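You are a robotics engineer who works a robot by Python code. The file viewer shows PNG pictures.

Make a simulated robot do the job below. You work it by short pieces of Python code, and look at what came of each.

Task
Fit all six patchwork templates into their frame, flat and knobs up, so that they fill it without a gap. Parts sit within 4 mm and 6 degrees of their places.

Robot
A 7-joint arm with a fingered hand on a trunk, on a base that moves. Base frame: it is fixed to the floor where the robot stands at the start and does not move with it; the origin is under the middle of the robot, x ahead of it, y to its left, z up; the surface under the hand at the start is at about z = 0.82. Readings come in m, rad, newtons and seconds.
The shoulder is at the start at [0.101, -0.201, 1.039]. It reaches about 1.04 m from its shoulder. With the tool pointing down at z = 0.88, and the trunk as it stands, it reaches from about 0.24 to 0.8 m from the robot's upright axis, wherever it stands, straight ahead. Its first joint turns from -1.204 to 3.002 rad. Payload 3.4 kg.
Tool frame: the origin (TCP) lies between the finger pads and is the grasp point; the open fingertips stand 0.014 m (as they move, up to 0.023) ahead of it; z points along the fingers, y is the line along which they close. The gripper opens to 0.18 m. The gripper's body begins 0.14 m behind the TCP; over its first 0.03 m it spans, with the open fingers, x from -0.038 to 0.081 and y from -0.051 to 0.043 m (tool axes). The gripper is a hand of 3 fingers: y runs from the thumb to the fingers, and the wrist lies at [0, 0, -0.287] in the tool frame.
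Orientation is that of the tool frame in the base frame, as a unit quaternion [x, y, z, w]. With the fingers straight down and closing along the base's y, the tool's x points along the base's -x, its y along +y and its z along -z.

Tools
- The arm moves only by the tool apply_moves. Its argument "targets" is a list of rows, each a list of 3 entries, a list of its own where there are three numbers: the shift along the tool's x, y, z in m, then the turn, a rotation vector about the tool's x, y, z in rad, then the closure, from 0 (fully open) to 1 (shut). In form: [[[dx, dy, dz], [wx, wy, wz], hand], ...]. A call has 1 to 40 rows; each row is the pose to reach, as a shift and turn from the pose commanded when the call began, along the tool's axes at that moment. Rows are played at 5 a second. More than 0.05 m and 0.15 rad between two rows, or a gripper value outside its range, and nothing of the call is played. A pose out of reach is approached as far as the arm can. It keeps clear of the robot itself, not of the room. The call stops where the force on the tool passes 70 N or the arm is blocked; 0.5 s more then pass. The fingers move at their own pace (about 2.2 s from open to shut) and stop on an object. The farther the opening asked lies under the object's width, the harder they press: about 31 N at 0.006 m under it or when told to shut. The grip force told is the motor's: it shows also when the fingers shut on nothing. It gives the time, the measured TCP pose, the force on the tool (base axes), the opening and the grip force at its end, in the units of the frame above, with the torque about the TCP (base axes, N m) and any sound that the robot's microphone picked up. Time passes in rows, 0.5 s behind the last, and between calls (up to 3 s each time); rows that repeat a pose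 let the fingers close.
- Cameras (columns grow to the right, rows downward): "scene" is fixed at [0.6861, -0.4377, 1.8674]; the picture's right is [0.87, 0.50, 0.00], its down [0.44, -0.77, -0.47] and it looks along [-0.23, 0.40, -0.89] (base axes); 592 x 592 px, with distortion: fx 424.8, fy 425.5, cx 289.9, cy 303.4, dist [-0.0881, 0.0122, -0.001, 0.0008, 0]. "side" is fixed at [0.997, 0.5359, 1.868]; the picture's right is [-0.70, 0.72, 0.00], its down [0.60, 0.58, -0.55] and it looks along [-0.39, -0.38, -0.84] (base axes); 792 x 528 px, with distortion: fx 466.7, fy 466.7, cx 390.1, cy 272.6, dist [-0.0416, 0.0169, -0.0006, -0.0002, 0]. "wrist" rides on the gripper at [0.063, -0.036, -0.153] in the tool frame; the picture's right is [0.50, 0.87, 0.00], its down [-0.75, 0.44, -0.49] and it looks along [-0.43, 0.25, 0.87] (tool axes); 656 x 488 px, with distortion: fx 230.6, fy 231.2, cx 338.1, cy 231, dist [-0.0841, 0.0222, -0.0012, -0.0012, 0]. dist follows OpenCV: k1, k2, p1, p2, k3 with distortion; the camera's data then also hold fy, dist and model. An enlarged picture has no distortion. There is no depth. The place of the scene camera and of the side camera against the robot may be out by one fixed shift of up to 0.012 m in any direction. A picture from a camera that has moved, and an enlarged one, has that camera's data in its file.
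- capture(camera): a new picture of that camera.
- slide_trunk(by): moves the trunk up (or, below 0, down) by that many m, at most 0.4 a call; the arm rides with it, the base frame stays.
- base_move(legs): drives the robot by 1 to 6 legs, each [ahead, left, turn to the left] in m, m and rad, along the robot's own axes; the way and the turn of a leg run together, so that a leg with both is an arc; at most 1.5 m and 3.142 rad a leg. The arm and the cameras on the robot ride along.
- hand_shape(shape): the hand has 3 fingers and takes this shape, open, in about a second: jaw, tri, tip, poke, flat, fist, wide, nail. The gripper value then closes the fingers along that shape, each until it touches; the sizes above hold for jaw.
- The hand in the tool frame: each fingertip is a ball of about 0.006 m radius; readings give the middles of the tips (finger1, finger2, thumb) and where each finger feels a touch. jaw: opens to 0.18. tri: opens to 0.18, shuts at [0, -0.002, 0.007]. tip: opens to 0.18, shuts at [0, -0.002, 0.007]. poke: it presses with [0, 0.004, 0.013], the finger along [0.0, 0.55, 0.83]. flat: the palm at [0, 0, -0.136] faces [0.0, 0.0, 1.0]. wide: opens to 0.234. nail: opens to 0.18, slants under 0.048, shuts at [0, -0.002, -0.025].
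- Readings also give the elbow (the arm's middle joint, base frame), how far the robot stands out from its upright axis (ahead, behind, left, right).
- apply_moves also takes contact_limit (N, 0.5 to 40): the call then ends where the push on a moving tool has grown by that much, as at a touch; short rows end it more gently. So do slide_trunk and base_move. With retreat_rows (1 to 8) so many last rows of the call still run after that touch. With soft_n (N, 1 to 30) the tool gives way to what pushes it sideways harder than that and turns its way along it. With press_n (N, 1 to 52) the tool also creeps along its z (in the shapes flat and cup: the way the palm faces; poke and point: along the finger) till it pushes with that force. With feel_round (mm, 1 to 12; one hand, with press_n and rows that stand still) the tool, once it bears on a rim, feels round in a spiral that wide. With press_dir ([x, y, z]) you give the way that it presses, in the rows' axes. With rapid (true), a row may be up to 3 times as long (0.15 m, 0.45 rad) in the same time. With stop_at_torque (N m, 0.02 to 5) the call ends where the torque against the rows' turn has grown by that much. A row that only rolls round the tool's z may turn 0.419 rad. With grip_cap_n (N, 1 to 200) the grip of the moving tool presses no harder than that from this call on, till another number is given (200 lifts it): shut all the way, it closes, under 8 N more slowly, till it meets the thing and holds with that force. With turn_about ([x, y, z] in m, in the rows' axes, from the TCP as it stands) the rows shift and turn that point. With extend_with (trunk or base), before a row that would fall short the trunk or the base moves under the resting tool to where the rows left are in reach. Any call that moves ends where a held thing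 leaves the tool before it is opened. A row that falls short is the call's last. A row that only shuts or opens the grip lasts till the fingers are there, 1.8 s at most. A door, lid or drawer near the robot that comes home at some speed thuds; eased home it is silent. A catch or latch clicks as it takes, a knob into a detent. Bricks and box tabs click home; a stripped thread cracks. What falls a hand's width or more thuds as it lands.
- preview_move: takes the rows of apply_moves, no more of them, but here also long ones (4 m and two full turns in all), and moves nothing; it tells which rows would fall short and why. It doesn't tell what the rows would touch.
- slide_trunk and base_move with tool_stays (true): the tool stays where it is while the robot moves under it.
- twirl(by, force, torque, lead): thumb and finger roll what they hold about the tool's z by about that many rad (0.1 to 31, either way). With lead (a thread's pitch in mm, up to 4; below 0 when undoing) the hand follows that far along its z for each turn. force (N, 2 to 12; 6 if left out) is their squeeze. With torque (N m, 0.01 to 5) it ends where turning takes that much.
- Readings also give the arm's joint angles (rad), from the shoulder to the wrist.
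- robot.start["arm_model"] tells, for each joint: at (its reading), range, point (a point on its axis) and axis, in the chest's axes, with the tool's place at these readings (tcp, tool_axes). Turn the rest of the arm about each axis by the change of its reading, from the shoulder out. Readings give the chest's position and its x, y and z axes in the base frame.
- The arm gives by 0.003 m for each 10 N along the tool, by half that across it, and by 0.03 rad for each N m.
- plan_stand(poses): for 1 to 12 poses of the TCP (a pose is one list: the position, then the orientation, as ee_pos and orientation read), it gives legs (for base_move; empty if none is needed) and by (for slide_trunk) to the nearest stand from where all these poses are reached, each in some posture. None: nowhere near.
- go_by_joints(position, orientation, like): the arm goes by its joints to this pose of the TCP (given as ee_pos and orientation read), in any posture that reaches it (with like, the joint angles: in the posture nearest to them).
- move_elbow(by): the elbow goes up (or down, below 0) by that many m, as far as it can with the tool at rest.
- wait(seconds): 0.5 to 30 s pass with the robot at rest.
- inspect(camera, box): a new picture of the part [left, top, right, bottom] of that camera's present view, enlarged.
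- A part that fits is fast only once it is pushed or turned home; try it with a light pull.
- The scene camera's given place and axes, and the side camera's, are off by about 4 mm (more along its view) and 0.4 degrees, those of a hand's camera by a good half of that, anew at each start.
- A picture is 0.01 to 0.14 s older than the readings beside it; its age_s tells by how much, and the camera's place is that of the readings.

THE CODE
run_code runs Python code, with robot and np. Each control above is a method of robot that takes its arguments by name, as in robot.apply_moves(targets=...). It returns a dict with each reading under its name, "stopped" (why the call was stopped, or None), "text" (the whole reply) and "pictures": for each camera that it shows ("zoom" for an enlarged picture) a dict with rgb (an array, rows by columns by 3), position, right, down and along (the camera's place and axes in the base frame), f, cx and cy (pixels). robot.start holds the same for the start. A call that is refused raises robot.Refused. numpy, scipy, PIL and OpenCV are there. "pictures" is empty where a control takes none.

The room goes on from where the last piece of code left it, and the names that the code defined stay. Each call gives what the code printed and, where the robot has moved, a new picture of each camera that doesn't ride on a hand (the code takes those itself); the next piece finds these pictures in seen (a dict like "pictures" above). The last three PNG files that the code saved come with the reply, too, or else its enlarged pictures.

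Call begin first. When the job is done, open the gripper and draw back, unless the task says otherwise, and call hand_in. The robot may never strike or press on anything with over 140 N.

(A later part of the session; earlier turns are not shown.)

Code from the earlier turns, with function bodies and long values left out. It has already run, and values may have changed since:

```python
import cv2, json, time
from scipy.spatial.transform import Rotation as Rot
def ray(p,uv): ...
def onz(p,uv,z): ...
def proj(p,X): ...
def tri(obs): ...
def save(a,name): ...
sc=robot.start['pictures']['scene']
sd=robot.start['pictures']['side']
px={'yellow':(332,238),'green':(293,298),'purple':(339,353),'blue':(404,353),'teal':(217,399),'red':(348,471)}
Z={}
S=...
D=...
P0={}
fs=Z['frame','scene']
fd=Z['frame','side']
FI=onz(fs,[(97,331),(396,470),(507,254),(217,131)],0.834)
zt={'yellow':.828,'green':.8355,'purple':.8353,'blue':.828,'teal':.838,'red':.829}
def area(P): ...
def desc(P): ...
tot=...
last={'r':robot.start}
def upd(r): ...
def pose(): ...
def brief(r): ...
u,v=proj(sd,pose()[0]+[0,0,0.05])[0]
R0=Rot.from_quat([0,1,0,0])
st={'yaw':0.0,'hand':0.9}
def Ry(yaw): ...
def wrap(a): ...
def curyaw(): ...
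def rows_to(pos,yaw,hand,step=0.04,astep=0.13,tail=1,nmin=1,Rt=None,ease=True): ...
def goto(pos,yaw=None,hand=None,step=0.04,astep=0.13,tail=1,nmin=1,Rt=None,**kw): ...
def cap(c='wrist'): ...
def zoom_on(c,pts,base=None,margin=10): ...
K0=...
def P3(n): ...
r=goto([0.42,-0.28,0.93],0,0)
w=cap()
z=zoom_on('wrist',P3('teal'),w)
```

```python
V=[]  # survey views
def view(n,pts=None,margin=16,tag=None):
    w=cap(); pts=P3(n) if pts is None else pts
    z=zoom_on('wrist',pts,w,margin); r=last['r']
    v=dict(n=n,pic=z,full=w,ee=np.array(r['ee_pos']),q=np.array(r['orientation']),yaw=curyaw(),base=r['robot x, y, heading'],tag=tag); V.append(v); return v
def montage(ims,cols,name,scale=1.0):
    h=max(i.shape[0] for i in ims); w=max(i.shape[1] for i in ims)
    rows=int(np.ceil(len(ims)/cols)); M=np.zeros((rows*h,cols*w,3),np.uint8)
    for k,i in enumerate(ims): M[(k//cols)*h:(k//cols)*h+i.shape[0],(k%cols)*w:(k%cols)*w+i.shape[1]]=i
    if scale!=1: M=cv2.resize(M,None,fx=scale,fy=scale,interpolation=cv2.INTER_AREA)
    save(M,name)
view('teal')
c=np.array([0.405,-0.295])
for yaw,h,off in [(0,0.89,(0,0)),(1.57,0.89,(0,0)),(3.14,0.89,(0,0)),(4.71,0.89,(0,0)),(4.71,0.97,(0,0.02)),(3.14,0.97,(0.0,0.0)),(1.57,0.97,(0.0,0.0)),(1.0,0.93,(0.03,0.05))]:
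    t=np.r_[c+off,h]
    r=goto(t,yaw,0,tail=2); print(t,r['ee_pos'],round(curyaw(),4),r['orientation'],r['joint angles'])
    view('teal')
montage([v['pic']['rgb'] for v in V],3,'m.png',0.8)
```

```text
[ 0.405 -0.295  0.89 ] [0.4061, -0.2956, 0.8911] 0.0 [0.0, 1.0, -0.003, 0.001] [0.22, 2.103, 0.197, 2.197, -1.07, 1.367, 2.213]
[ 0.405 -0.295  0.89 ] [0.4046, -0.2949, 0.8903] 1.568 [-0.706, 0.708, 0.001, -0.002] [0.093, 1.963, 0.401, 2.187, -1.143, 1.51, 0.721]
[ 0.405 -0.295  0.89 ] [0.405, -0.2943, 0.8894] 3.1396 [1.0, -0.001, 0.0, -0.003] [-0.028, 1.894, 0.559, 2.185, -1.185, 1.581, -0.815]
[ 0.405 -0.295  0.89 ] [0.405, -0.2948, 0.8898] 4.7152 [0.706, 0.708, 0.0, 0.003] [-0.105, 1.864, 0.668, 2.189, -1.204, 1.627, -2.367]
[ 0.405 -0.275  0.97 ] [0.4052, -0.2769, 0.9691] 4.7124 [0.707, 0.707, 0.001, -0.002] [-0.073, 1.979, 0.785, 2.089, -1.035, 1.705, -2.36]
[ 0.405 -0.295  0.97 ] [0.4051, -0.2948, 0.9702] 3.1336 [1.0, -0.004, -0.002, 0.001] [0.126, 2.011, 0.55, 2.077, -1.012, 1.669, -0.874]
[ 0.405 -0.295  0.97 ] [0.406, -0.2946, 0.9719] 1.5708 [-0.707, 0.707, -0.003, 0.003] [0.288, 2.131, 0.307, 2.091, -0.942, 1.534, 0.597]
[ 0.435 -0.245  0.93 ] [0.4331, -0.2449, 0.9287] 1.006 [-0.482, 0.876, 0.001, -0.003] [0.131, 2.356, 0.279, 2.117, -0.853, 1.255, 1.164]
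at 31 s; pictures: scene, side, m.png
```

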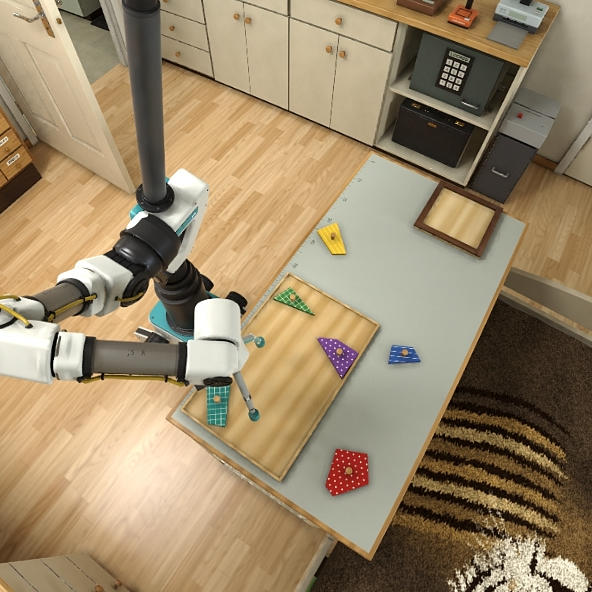

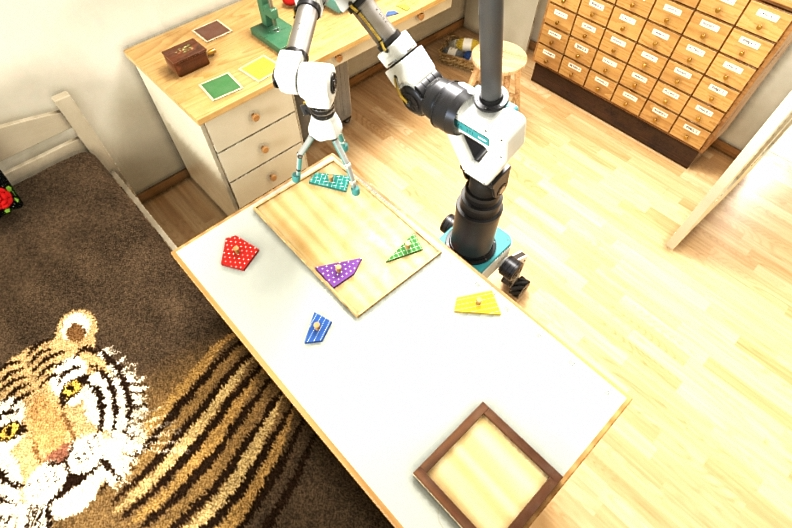

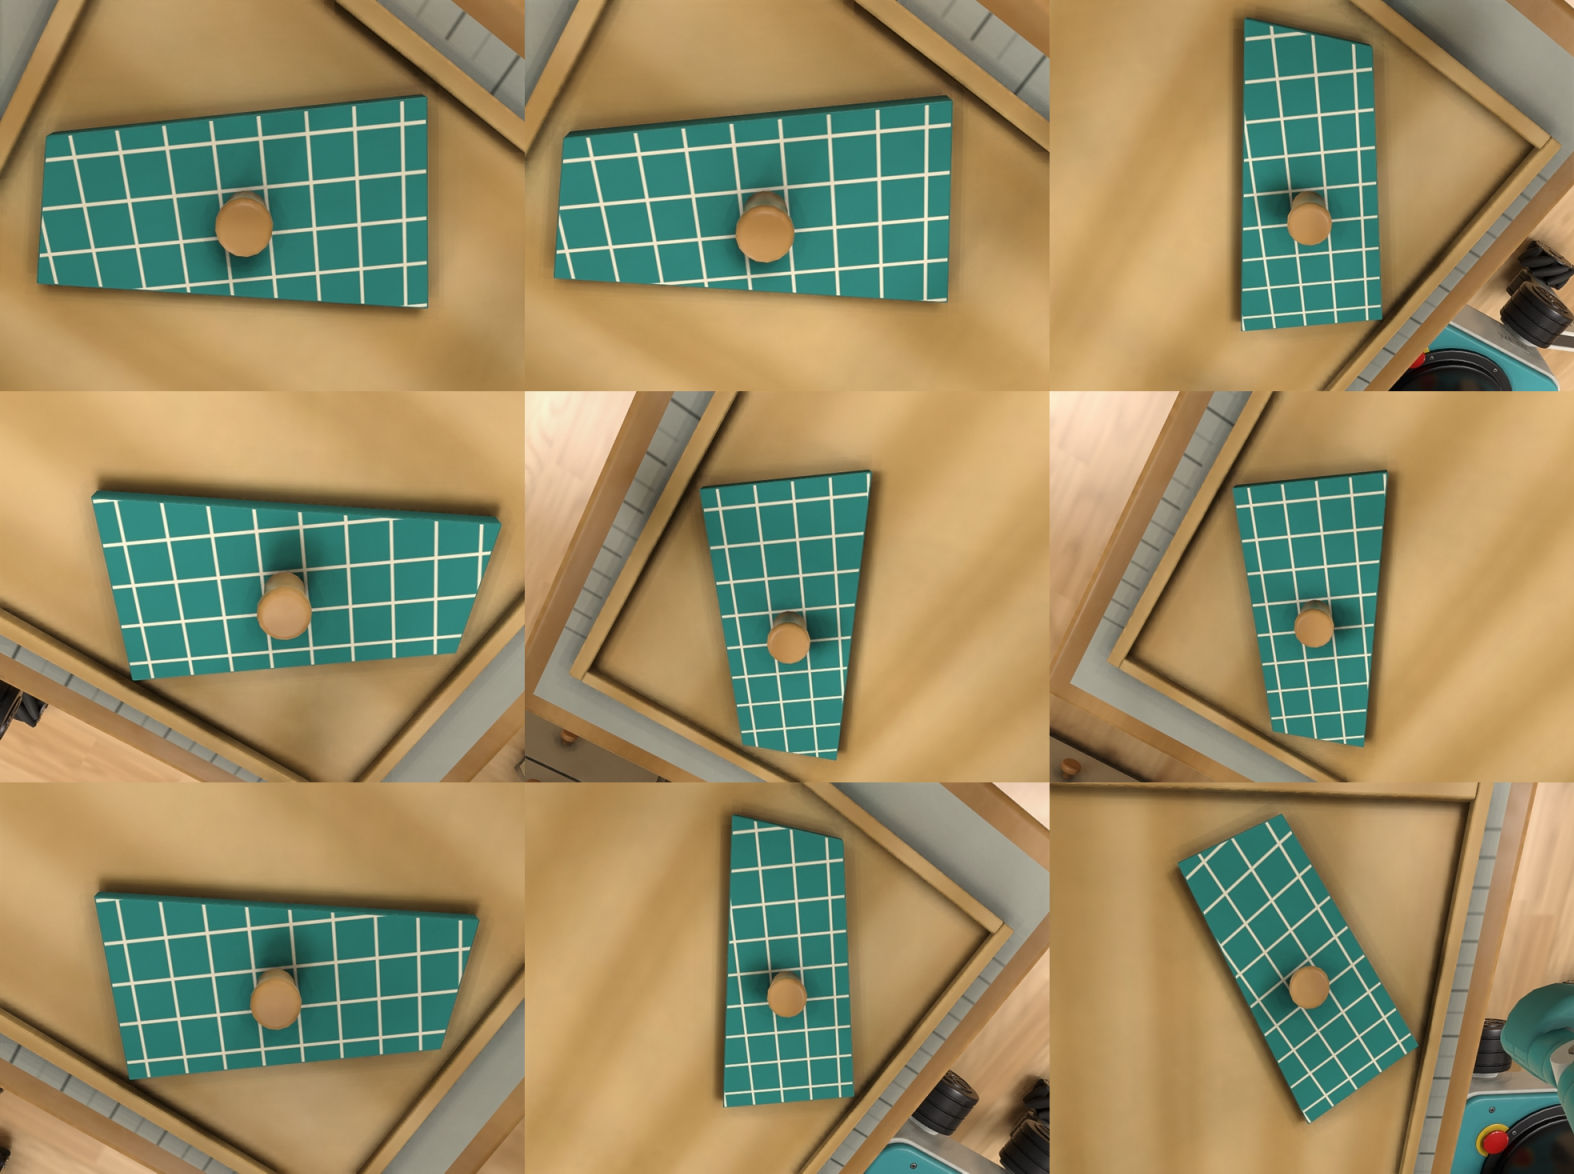

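```python
k0=len(V)
ys=[0.3,1.87,3.44,4.6]
for n in ['red','blue','purple','green']:
    c=np.array(K0[n])+[0.003,-0.003]
    goto(np.r_[pose()[0][:2],0.93],hand=0)
    r=goto(np.r_[c,0.93],ys[0],0)
    for yaw in ys:
        t=np.r_[c,zt[n]+0.065]
        r=goto(t,yaw,0,tail=2); print(n,t.round(4),r['ee_pos'],round(curyaw(),4),r['joint angles'],r.get("joints allow a turn about the tool's z of"))
        if r['stopped']: break
        view(n)
    ys=ys[::-1]
montage([v['pic']['rgb'] for v in V[k0:]],4,'m.png',0.6)
```

```text
red [ 0.7559 -0.2829  0.894 ] [0.7542, -0.2816, 0.8941] 0.2971 [-0.733, 2.559, 0.937, 0.937, -1.042, 1.585, 1.492] [1.396, -4.538]
red [ 0.7559 -0.2829  0.894 ] [0.7562, -0.2836, 0.8931] 1.8746 [-0.838, 2.522, 1.159, 0.92, -1.21, 1.655, -0.058] [2.967, -2.967]
red [ 0.7559 -0.2829  0.894 ] [0.756, -0.2837, 0.8941] 3.4367 [-0.82, 2.513, 1.19, 0.932, -1.23, 1.677, -1.611] [4.538, -1.396]
red [ 0.7559 -0.2829  0.894 ] [0.7563, -0.2826, 0.8938] 4.602 [-0.873, 2.506, 1.276, 0.929, -1.297, 1.698, -2.765] [5.76, -0.175]
pos err [ 0.0018 -0.3095  0.0005] time: 46.9
ee_pos: [0.7556, -0.2616, 0.9305]
orientation: [0.747, 0.665, 0.001, 0.002]
contact_force: [-0.6, -0.5, 0.3]
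ft_torque: [0.0, -0.01, 0.0]
gripper_width: 0.1789
finger_force: 0.0
shape: tri
fingertips: [[0.0833, 0.0471, 0.0077], [-0.082, 0.048, 0.0069], [0.0002, -0.0965, 0.0075]]
joint angles: [-0.986, 2.553, 1.609, 0.871, -1.522, 1.862, -2.733]
elbow: [0.4345, -0.391, 1.1162]
out of rea
pos err [ 0.0007 -0.3082  0.0374] time: 47.5
ee_pos: [0.7545, -0.2603, 0.9304]
orientation: [0.747, 0.665, 0.001, 0.002]
contact_force: [-0.2, -0.7, 0.1]
ft_torque: [-0.01, 0.01, 0.02]
gripper_width: 0.1789
finger_force: 0.0
shape: tri
fingertips: [[0.0833, 0.0471, 0.0077], [-0.082, 0.048, 0.0069], [0.0002, -0.0965, 0.0075]]
joint angles: [-0.984, 2.555, 1.607, 0.873, -1.52, 1.862, -2.726]
elbow: [0.4325, -0.3869, 1.1189]
out of r
blue [0.7538 0.0479 0.893 ] [0.7545, -0.2603, 0.9304] 4.5964 [-0.984, 2.555, 1.607, 0.873, -1.52, 1.862, -2.726] [5.76, -0.175]
Traceback (most recent call last):
  File "code8", line 12, in <module>
    view(n)
    ~~~~^^^
  File "code7", line 5, in view
    z=zoom_on('wrist',pts,w,margin); r=last['r']
  File "code6", line 43, in zoom_on
    return robot.inspect(camera=c,box=[int(lo[0]),int(lo[1]),int(np.ceil(hi[0])),int(np.ceil(hi[1]))])['pictures']['zoom']
           ~~~~~~~~~~~~~^^^^^^^^^^^^^^^^^^^^^^^^^^^^^^^^^^^^^^^^^^^^^^^^^^^^^^^^^^^^^^^^^^^^^^^^^^^^^^
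Refused: -368 is not a number from 0 to 488
at 48 s; pictures: scene, side, 064_zoom.png, 067_zoom.png, 070_zoom.png
```

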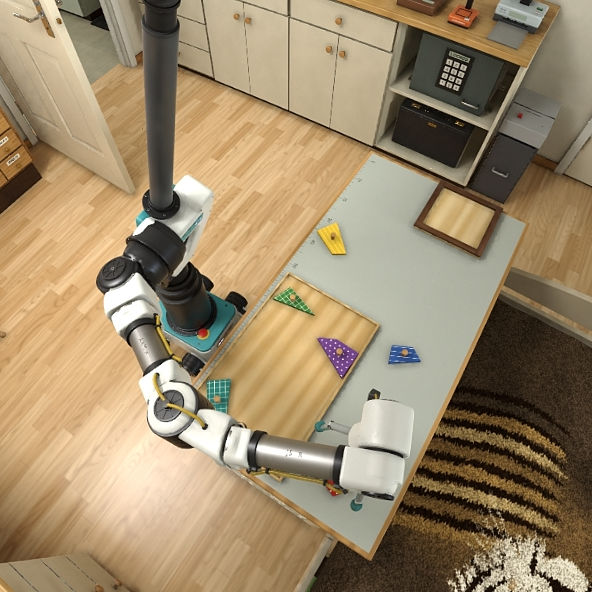

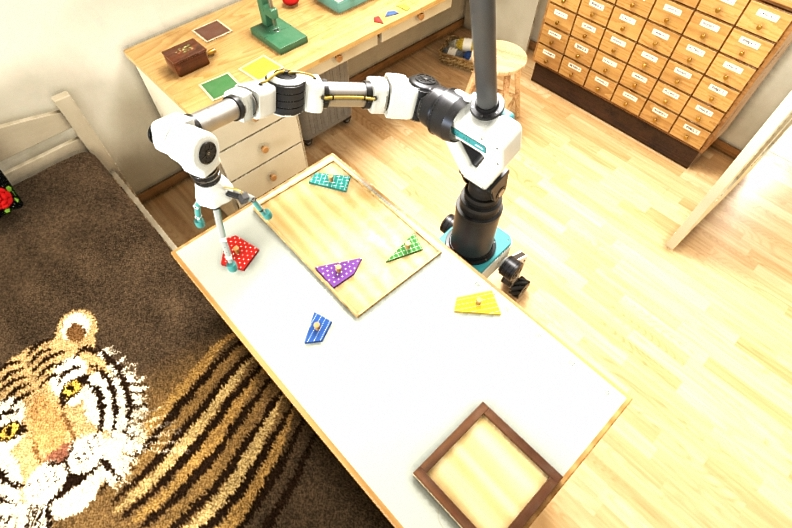

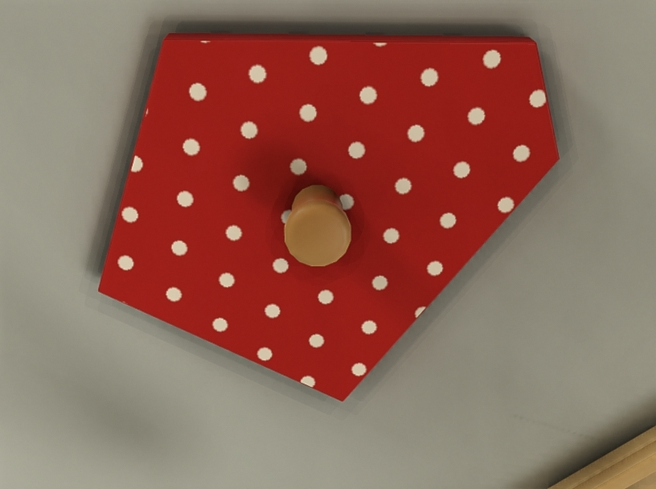

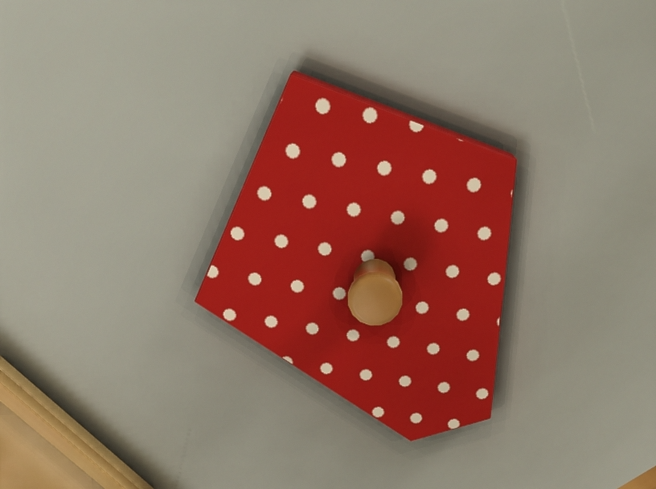

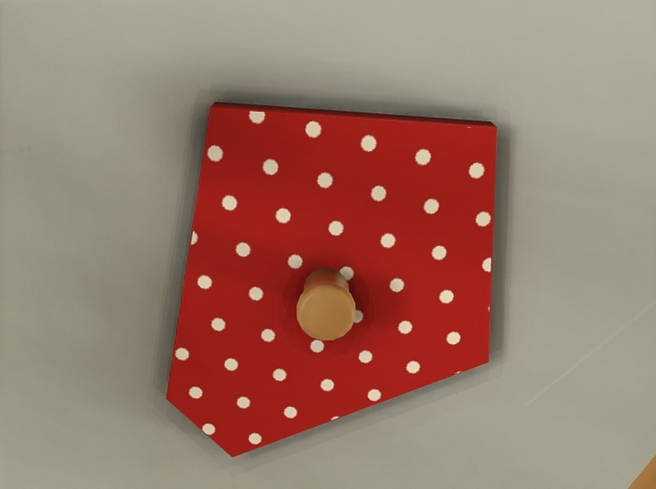

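```python
print(last['r']['text'])
print('cabinet',onz(sc,[(163,60),(215,82),(290,112),(375,147),(470,190)],0).round(2))
print('door',onz(sc,[(133,191),(45,105)],0).round(2), onz(sd,[(670,249)],0).round(2))
print('base',onz(sc,[(190,365),(150,350),(237,302)],0.05).round(2),onz(sd,[(515,285),(512,265),(447,222)],0.05).round(2))
for t in ([0.73,0.57,0.86],[0.75,0.05,0.86],[0.42,0.29,0.86]):
    print(robot.plan_stand(poses=[t+Ry(1.5).as_quat().tolist()])['text'])
fr=[[0.66,0.50,0.85],[0.8,0.64,0.85],[0.8,0.5,0.92],[0.66,0.64,0.92]]
print(robot.plan_stand(poses=[t+Ry(1.5).as_quat().tolist() for t in fr])['text'])
save(V[0]['full']['rgb'],'w.png'); montage([v['full']['rgb'] for v in V[-4:]],2,'m.png')
```

```text
time: 47.5
ee_pos: [0.7545, -0.2603, 0.9304]
orientation: [0.747, 0.665, 0.001, 0.002]
contact_force: [-0.2, -0.7, 0.1]
ft_torque: [-0.01, 0.01, 0.02]
gripper_width: 0.1789
finger_force: 0.0
shape: tri
fingertips: [[0.0833, 0.0471, 0.0077], [-0.082, 0.048, 0.0069], [0.0002, -0.0965, 0.0075]]
joint angles: [-0.984, 2.555, 1.607, 0.873, -1.52, 1.862, -2.726]
elbow: [0.4325, -0.3869, 1.1189]
out of reach, approached as far as the arm can: row 1 (row 1: joint 2 at its end (1 is at the shoulder); short by 0.009 m and 0.0 rad)
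joints allow a turn about the tool's z of: [5.76, -0.175]
trunk travel left (down, up): [-0.132, 0.41]
robot x, y, heading: [-0.0006, -0.0001, -0.002]
stands out: [0.822, 0.256, 0.239, 0.458]
chest position: [0.0965, -0.0046, 1.0281]
chest axes: [[0.9523, 0.0013, -0.3053], [0.0, 1.0, 0.0043], [0.3053, -0.0041, 0.9522]]
cabinet [[-1.65  1.73  0.  ]
 [-1.14  1.69  0.  ]
 [-0.51  1.66  0.  ]
 [ 0.11  1.64  0.  ]
 [ 0.75  1.6   0.  ]]
door [[-0.97  0.6   0.  ]
 [-2.08  0.92  0.  ]] [[-0.95  0.59  0.  ]]
base [[-0.02 -0.11  0.05]
 [-0.23 -0.14  0.05]
 [-0.01  0.27  0.05]] [[-0.2   0.17  0.05]
 [-0.28  0.09  0.05]
 [-0.26 -0.3   0.05]]
legs: [[0.075, 0.525, 0.0]]
by: -0.1
legs: [[0.075, 0.15, 0.0]]
by: 0.0
legs: []
by: 0.0
legs: [[0.0, 0.45, 0.0], [0.0, 0.0, 1.047]]
by: 0.0
at 48 s; pictures: scene, side, w.png, m.png
```

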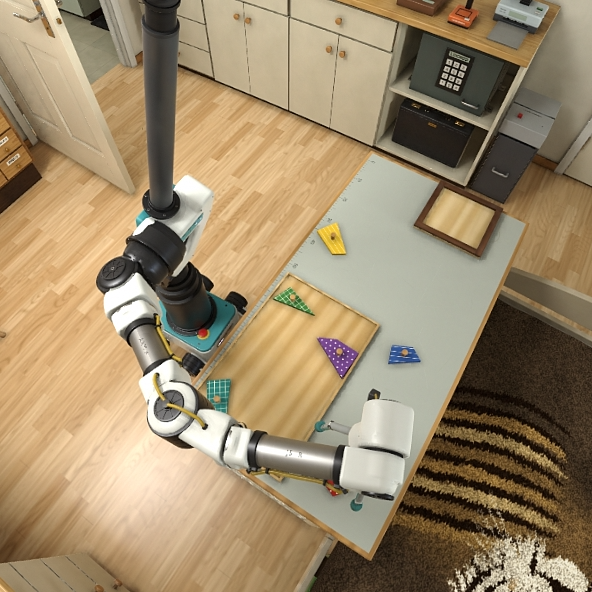

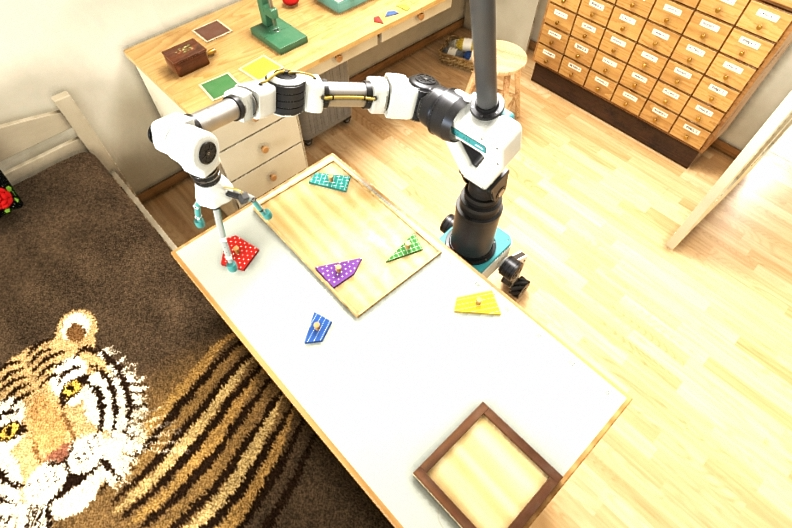

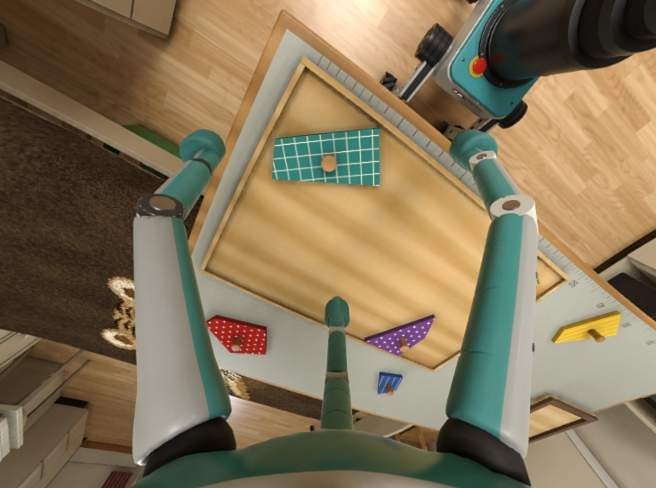

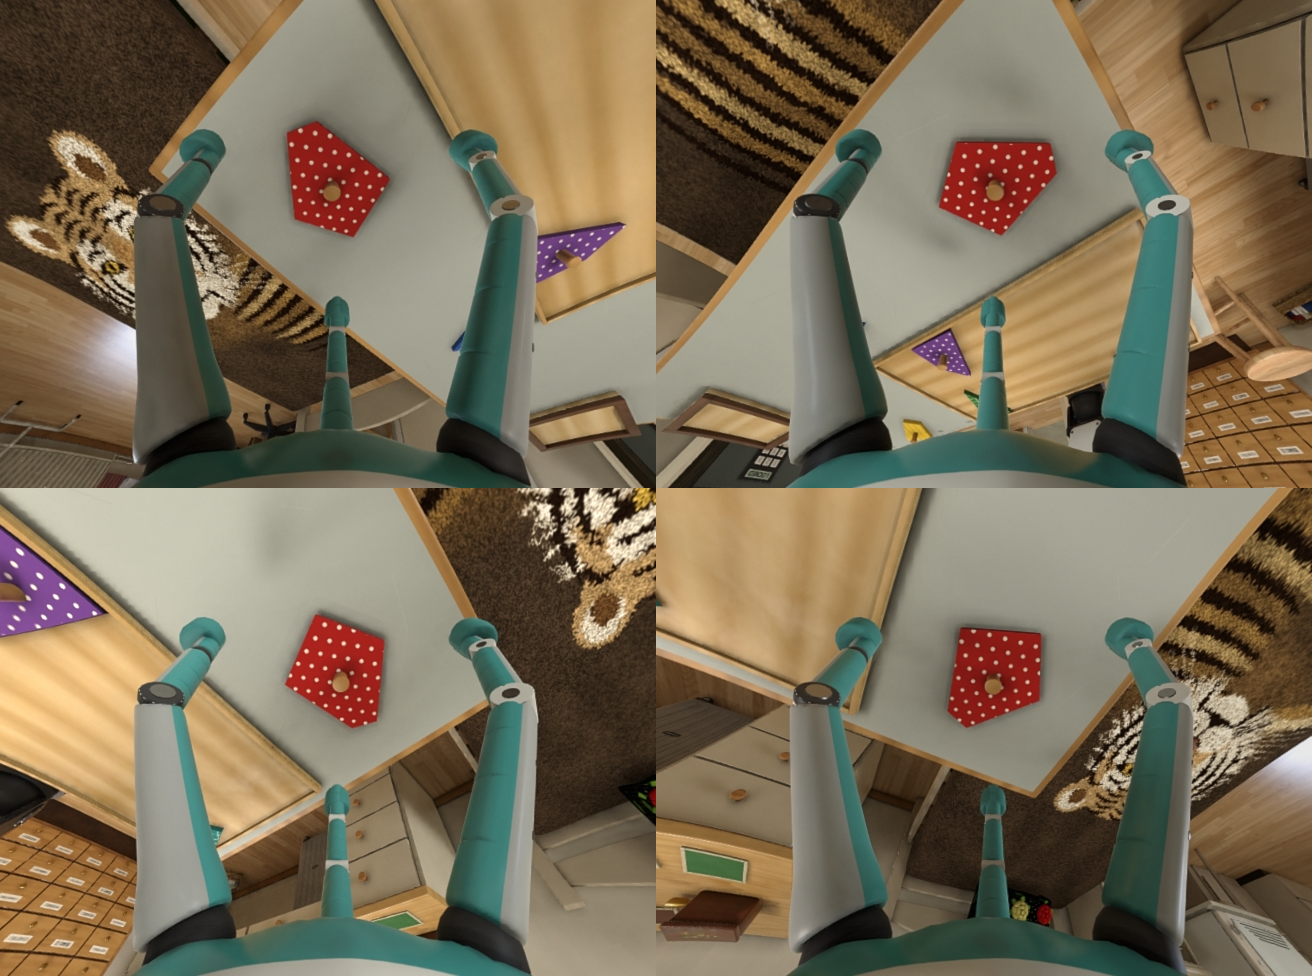

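```python
_goto=goto
def goto(pos,yaw=None,hand=None,**kw):
    r=_goto(pos,yaw,hand,**kw)
    if 'contact_limit' not in kw and (r['stopped'] or np.linalg.norm(pose()[0]-np.array(pos))>0.006 or 'out of reach' in r['text']):
        print(r['text']); raise RuntimeError('goto failed')
    return r
def base_to(x,y,th=0.0):
    bx,by,bh=last['r']['robot x, y, heading']
    d=Rot.from_rotvec([0,0,-bh]).apply([x-bx,y-by,0])
    r=upd(robot.base_move(legs=[[float(d[0]),float(d[1]),float(th-bh)]]))
    print('base',r['stopped'],r['robot x, y, heading'],r['ee_pos'],r['gripper_width'])
    if r['stopped']: print(r['text']); raise RuntimeError('base stopped')
    return r
goto([0.62,-0.33,0.95],4.6,0)
base_to(0.06,0.35)
k0=len(V)
ys=[4.6,3.44,1.87,0.3]
for n in ['blue','purple','green']:
    c=np.array(K0[n])+[0.003,-0.003]
    goto(np.r_[pose()[0][:2],0.93],hand=0)
    r=goto(np.r_[c,0.93],ys[0],0)
    for yaw in ys:
        t=np.r_[c,zt[n]+0.065]
        r=goto(t,yaw,0,tail=2); print(n,t.round(4),r['ee_pos'],round(curyaw(),4),r['joint angles'],r.get("joints allow a turn about the tool's z of"))
        view(n)
    ys=ys[::-1]
montage([v['pic']['rgb'] for v in V[k0:]],4,'m.png',0.6)
```

```text
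base None [0.0593, 0.3508, 0.005] [0.6809, 0.0221, 0.9486] 0.1789
blue [0.7538 0.0479 0.893 ] [0.7539, 0.0484, 0.8918] 4.5992 [-0.77, 2.325, 1.206, 1.232, -1.272, 1.67, -2.656] [5.76, -0.349]
blue [0.7538 0.0479 0.893 ] [0.7541, 0.0479, 0.8951] 3.4407 [-0.686, 2.351, 1.051, 1.225, -1.176, 1.614, -1.525] [4.712, -1.396]
blue [0.7538 0.0479 0.893 ] [0.7527, 0.0475, 0.8913] 1.8662 [-0.567, 2.409, 0.813, 1.241, -1.035, 1.513, 0.007] [3.142, -2.967]
blue [0.7538 0.0479 0.893 ] [0.7547, 0.0472, 0.8935] 0.301 [-0.504, 2.45, 0.675, 1.25, -0.939, 1.45, 1.534] [1.571, -4.538]
purple [ 0.6056 -0.0362  0.9003] [0.6058, -0.0373, 0.902] 0.301 [-0.113, 2.044, 0.541, 1.682, -1.147, 1.581, 1.613] [1.745, -4.538]
purple [ 0.6056 -0.0362  0.9003] [0.6044, -0.0364, 0.8992] 1.8702 [-0.22, 1.997, 0.691, 1.677, -1.201, 1.642, 0.073] [3.316, -2.967]
purple [ 0.6056 -0.0362  0.9003] [0.6065, -0.0362, 0.8996] 3.4387 [-0.286, 1.96, 0.801, 1.682, -1.241, 1.677, -1.478] [4.887, -1.396]
purple [ 0.6056 -0.0362  0.9003] [0.606, -0.0346, 0.9019] 4.5964 [-0.344, 1.953, 0.881, 1.674, -1.258, 1.717, -2.628] [5.76, -0.349]
green [0.4237 0.0416 0.9005] [0.4236, 0.0409, 0.9023] 4.6092 [-0.101, 1.707, 0.923, 2.258, -1.15, 1.868, -2.194] [5.236, -0.698]
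green [0.4237 0.0416 0.9005] [0.424, 0.0437, 0.8997] 3.4347 [-0.023, 1.714, 0.834, 2.262, -1.147, 1.847, -1.028] [4.014, -1.92]
green [0.4237 0.0416 0.9005] [0.4228, 0.0409, 0.901] 1.869 [0.093, 1.723, 0.716, 2.262, -1.143, 1.84, 0.524] [2.443, -3.491]
green [0.4237 0.0416 0.9005] [0.4236, 0.0409, 0.9009] 0.303 [0.171, 1.731, 0.632, 2.258, -1.136, 1.824, 2.079] [0.873, -5.061]
at 94 s; pictures: scene, side, m.png
```

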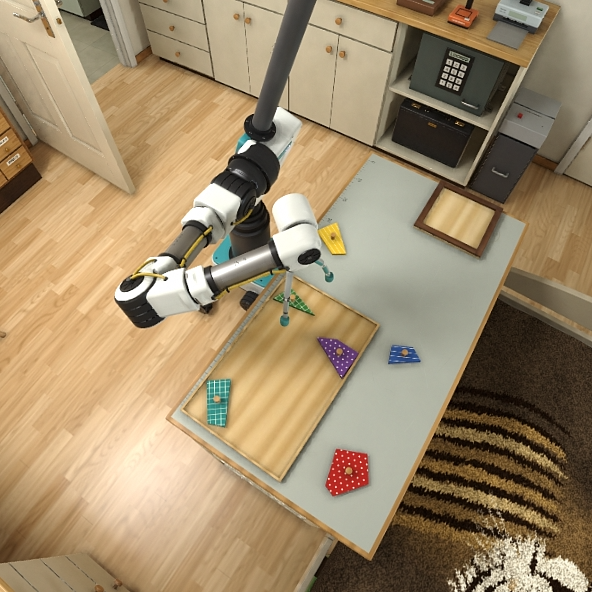

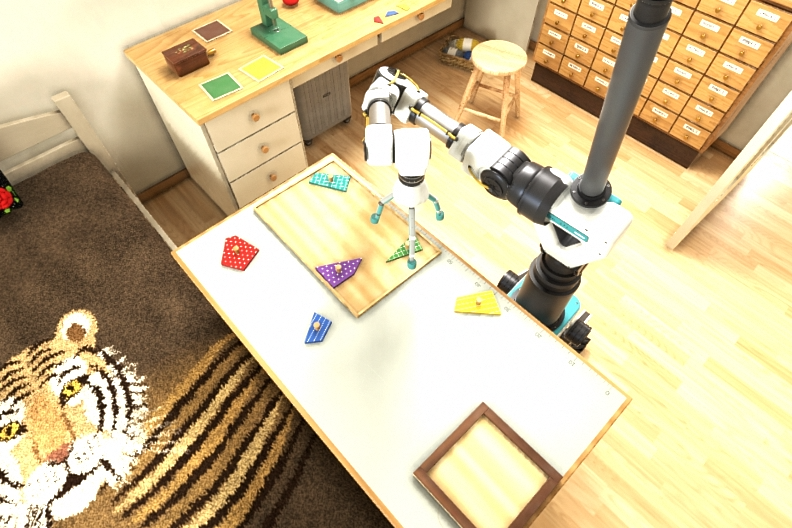

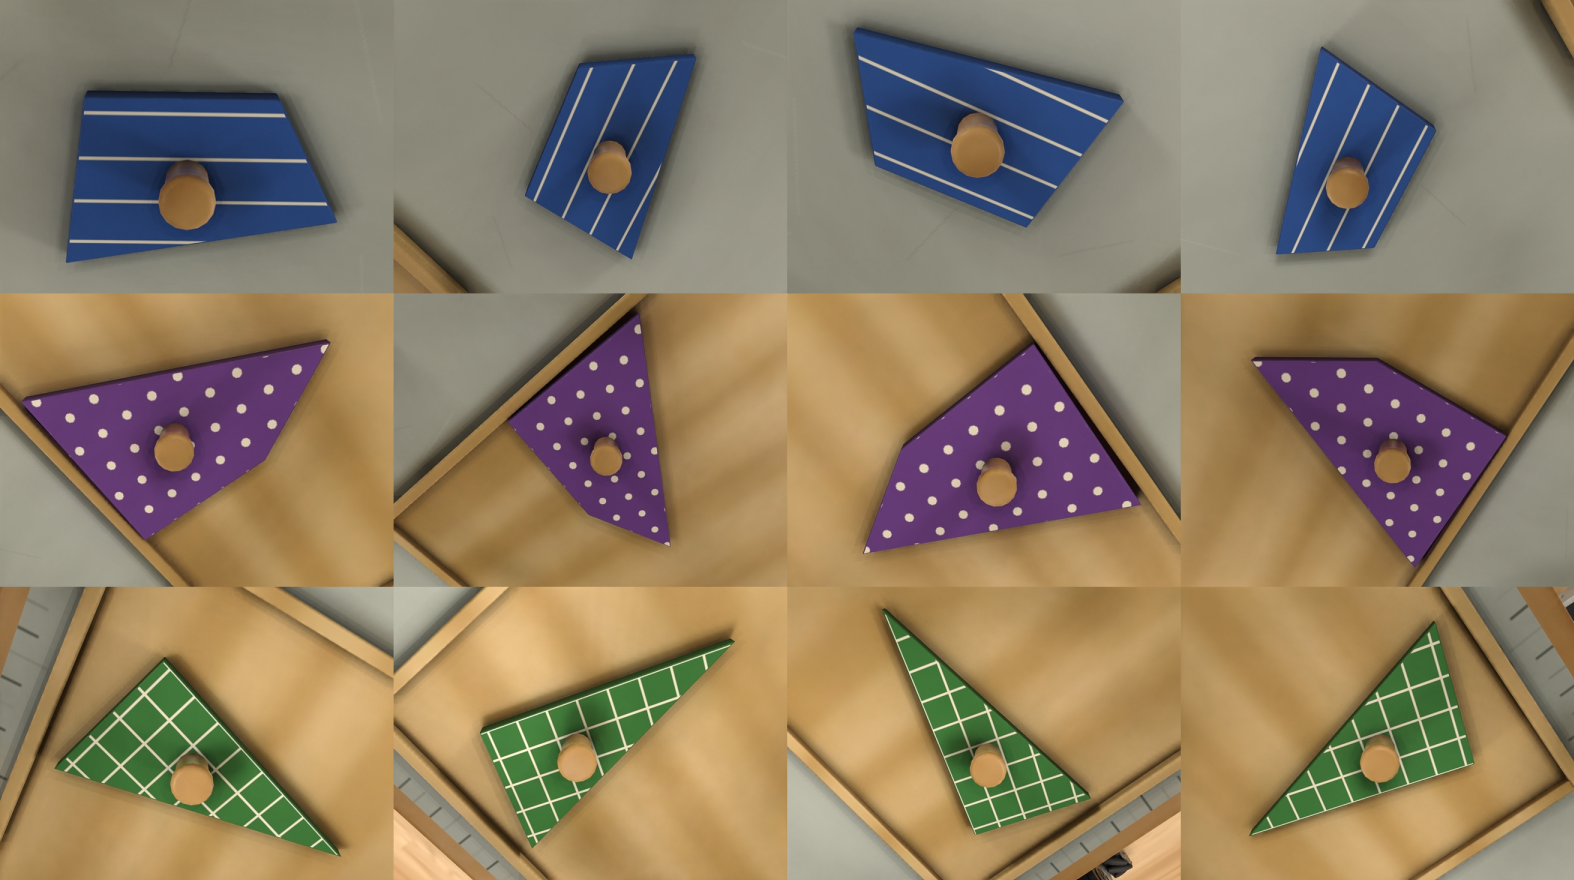

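```python
k0=len(V)
goto([0.48,0.03,0.95],0.3,0)
base_to(0.06,0.62)
ys=[0.3,1.87,3.44,4.6]
n='yellow'; c=np.array(K0[n])+[0.003,-0.003]
for yaw in ys:
    t=np.r_[c,zt[n]+0.065]
    r=goto(t,yaw,0,tail=2); view(n)
goto([0.6,0.32,0.96],4.6,0)
base_to(0.09,0.85)
FO=onz(fs,[(48,342),(414,513),(549,247),(202,97)],0.834)
for yaw in ys[::-1]:
    t=np.array([0.729,0.564,0.96])
    r=goto(t,yaw,0,tail=2); print(r['ee_pos'],round(curyaw(),4),r['joint angles'],r.get("joints allow a turn about the tool's z of"))
    view('frame',FO,5)
montage([v['pic']['rgb'] for v in V[k0:k0+4]],4,'m.png',0.6)
montage([v['pic']['rgb'] for v in V[k0+4:]],2,'m2.png',1)
```

```text
base None [0.0617, 0.6175, -0.007] [0.4826, 0.2837, 0.9455] 0.1789
pos err [-0.0003  0.0086  0.003 ] time: 102.6
ee_pos: [0.4232, 0.2962, 0.896]
orientation: [0.804, -0.595, 0.0, 0.002]
contact_force: [-0.2, -0.4, -0.8]
mean force: [-0.76, 0.06, -0.23]
ft_torque: [0.0, 0.01, 0.0]
gripper_width: 0.1789
finger_force: 0.2
shape: tri
fingertips: [[0.0833, 0.0471, 0.0077], [-0.082, 0.048, 0.0069], [0.0002, -0.0965, 0.0075]]
joint angles: [0.187, 1.707, 0.613, 2.26, -1.159, 1.847, 0.501]
elbow: [0.2116
time: 102.6
ee_pos: [0.4232, 0.2962, 0.896]
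orientation: [0.804, -0.595, 0.0, 0.002]
contact_force: [-0.2, -0.4, -0.8]
mean force: [-0.76, 0.06, -0.23]
ft_torque: [0.0, 0.01, 0.0]
gripper_width: 0.1789
finger_force: 0.2
shape: tri
fingertips: [[0.0833, 0.0471, 0.0077], [-0.082, 0.048, 0.0069], [0.0002, -0.0965, 0.0075]]
joint angles: [0.187, 1.707, 0.613, 2.26, -1.159, 1.847, 0.501]
elbow: [0.2116, 0.0346, 1.0822]
joints allow a turn about the tool's z of: [2.443, -3.491]
trunk travel left (down, up): [-0.126, 0.417]
robot x, y, heading: [0.0618, 0.6158, 0.002]
stands out: [0.465, 0.267, 0.245, 0.663]
chest position: [0.1588, 0.6109, 1.0195]
chest axes: [[0.9476, 0.0017, -0.3194], [0.0, 1.0, 0.0054], [0.3194, -0.0051, 0.9476]]
Traceback (most recent call last):
  File "code11", line 9, in <module>
    r=goto(t,yaw,0,tail=2); view(n)
  File "code10", line 6, in goto
    print(r['text']); raise RuntimeError('goto failed')
                      ^^^^^^^^^^^^^^^^^^^^^^^^^^^^^^^^^
RuntimeError: goto failed
at 103 s; pictures: scene, side, 130_zoom.png
```

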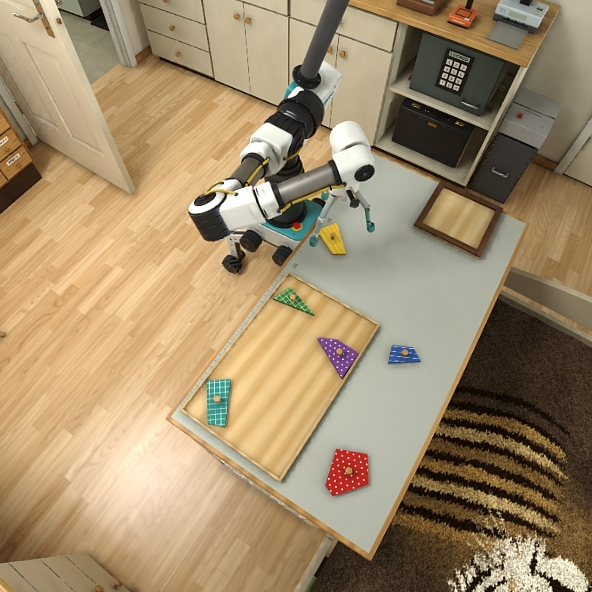

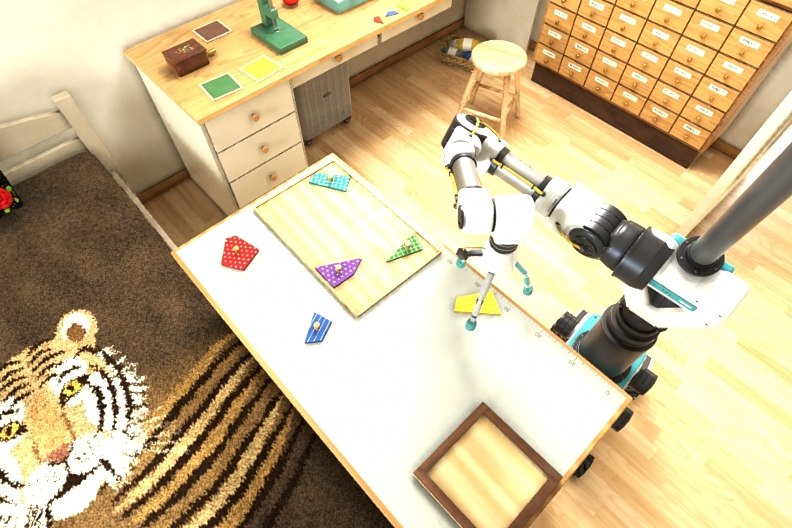

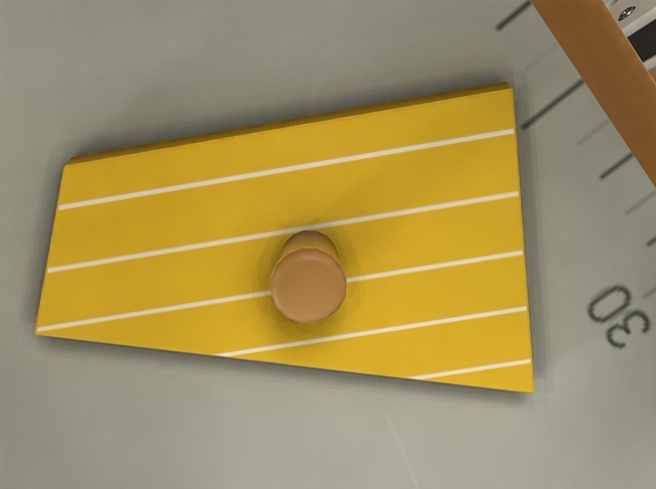

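```python
print(V[-1]['ee'],V[-1]['base'])
for i in range(8):
    r=upd(robot.wait(seconds=0.5)); print(r['time'],r['ee_pos'],r['orientation'],r['robot x, y, heading'],r['chest position'])
```

```text
[0.4229 0.2854 0.8929] [0.0587, 0.6134, -0.004]
103.1 [0.4233, 0.2961, 0.896] [0.803, -0.596, 0.0, 0.001] [0.0618, 0.6158, 0.002] [0.1588, 0.6108, 1.0195]
103.6 [0.4233, 0.2962, 0.896] [0.803, -0.596, 0.0, 0.001] [0.0618, 0.6158, 0.002] [0.1588, 0.6108, 1.0195]
104.1 [0.4233, 0.2962, 0.896] [0.803, -0.596, 0.0, 0.001] [0.0618, 0.6158, 0.002] [0.1588, 0.6107, 1.0195]
104.7 [0.4232, 0.2962, 0.896] [0.803, -0.596, 0.0, 0.001] [0.0618, 0.6158, 0.002] [0.1588, 0.6107, 1.0195]
105.2 [0.4232, 0.2962, 0.896] [0.803, -0.596, 0.0, 0.001] [0.0618, 0.6158, 0.002] [0.1588, 0.6107, 1.0195]
105.7 [0.4233, 0.2962, 0.896] [0.803, -0.596, 0.0, 0.001] [0.0618, 0.6158, 0.002] [0.1588, 0.6108, 1.0195]
106.2 [0.4232, 0.2962, 0.896] [0.803, -0.596, 0.0, 0.001] [0.0618, 0.6158, 0.002] [0.1588, 0.6108, 1.0195]
106.7 [0.4232, 0.2962, 0.896] [0.803, -0.596, 0.0, 0.001] [0.0618, 0.6158, 0.002] [0.1588, 0.6107, 1.0195]
at 107 s; pictures: scene, side
```

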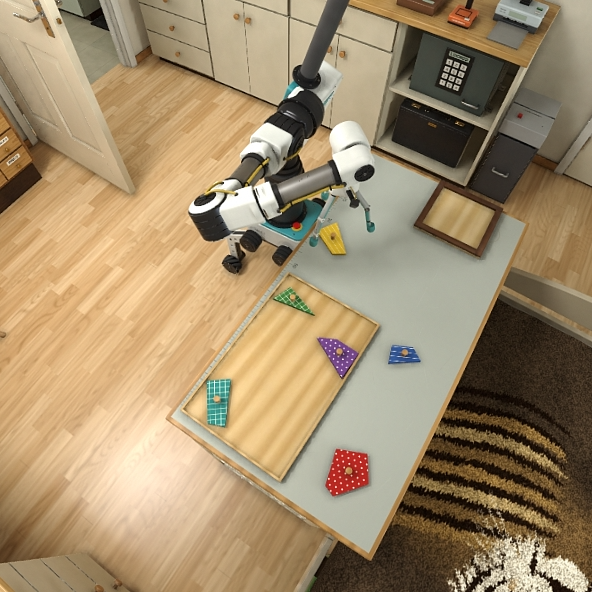

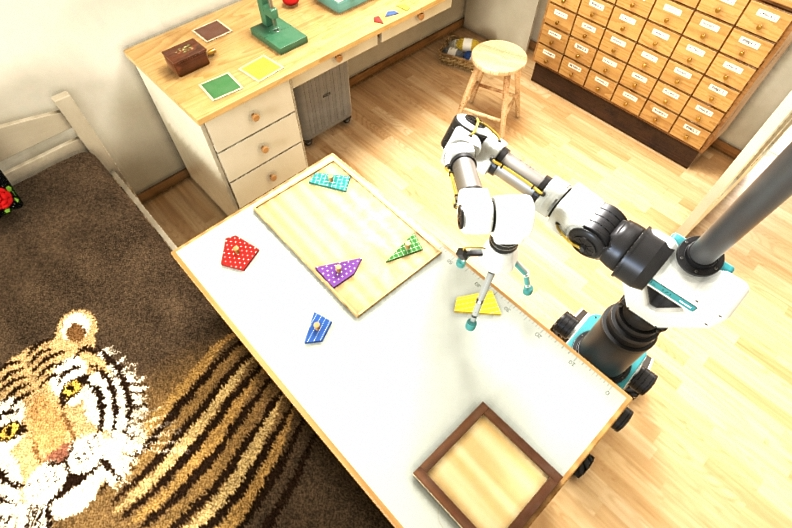

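```python
V[-1]['tag']='loose'
_base_to=base_to
def settle(maxn=8):
    prev=None
    for i in range(maxn):
        r=upd(robot.wait(seconds=1.0)); cur=np.r_[r['ee_pos'],r['robot x, y, heading']]
        if prev is not None and np.abs(cur-prev).max()<0.00025: break
        prev=cur
    print('settled',i,r['robot x, y, heading'],r['ee_pos'])
def base_to(x,y,th=0.0):
    r=_base_to(x,y,th); settle(); return last['r']
k0=len(V)
n='yellow'; c=np.array(K0[n])+[0.003,-0.003]
for yaw in [0.3,1.87,3.44,4.6]:
    t=np.r_[c,zt[n]+0.065]
    r=goto(t,yaw,0,tail=2); view(n); print(r['ee_pos'],r['robot x, y, heading'])
goto([0.6,0.32,0.96],4.6,0)
base_to(0.09,0.85)
FO=onz(fs,[(48,342),(414,513),(549,247),(202,97)],0.834)
for yaw in [4.6,3.44,1.87,0.3]:
    t=np.array([0.729,0.564,0.96])
    r=goto(t,yaw,0,tail=2); print(r['ee_pos'],round(curyaw(),4),r['joint angles'],r.get("joints allow a turn about the tool's z of"),r['robot x, y, heading'])
    view('frame',FO,5)
montage([v['pic']['rgb'] for v in V[k0:k0+4]],4,'m.png',0.6)
montage([v['pic']['rgb'] for v in V[k0+4:]],2,'m2.png',1)
```

```text
[0.424, 0.2886, 0.8922] [0.0618, 0.6158, 0.002]
[0.4225, 0.2871, 0.8942] [0.0618, 0.6158, 0.002]
[0.424, 0.2883, 0.8915] [0.0618, 0.6158, 0.002]
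[0.4226, 0.287, 0.8938] [0.0618, 0.6158, 0.002]
base None [0.0892, 0.8472, -0.003] [0.6269, 0.5452, 0.9583] 0.1789
settled 4 [0.0914, 0.8494, -0.007] [0.6278, 0.5488, 0.96]
[0.7285, 0.5651, 0.9585] 4.5964 [-0.37, 2.402, 0.757, 1.384, -0.958, 1.573, -2.648] [5.76, -0.349] [0.0914, 0.8494, -0.007]
[0.7289, 0.5648, 0.961] 3.4407 [-0.297, 2.449, 0.635, 1.389, -0.876, 1.527, -1.532] [4.538, -1.571] [0.0914, 0.8494, -0.007]
[0.73, 0.564, 0.9604] 1.8718 [-0.307, 2.431, 0.663, 1.396, -0.902, 1.532, 0.045] [2.967, -3.142] [0.0914, 0.8494, -0.007]
[0.7283, 0.564, 0.9602] 0.301 [-0.295, 2.447, 0.625, 1.396, -0.873, 1.517, 1.604] [1.396, -4.712] [0.0914, 0.8494, -0.007]
at 142 s; pictures: scene, side, m.png, m2.png
```

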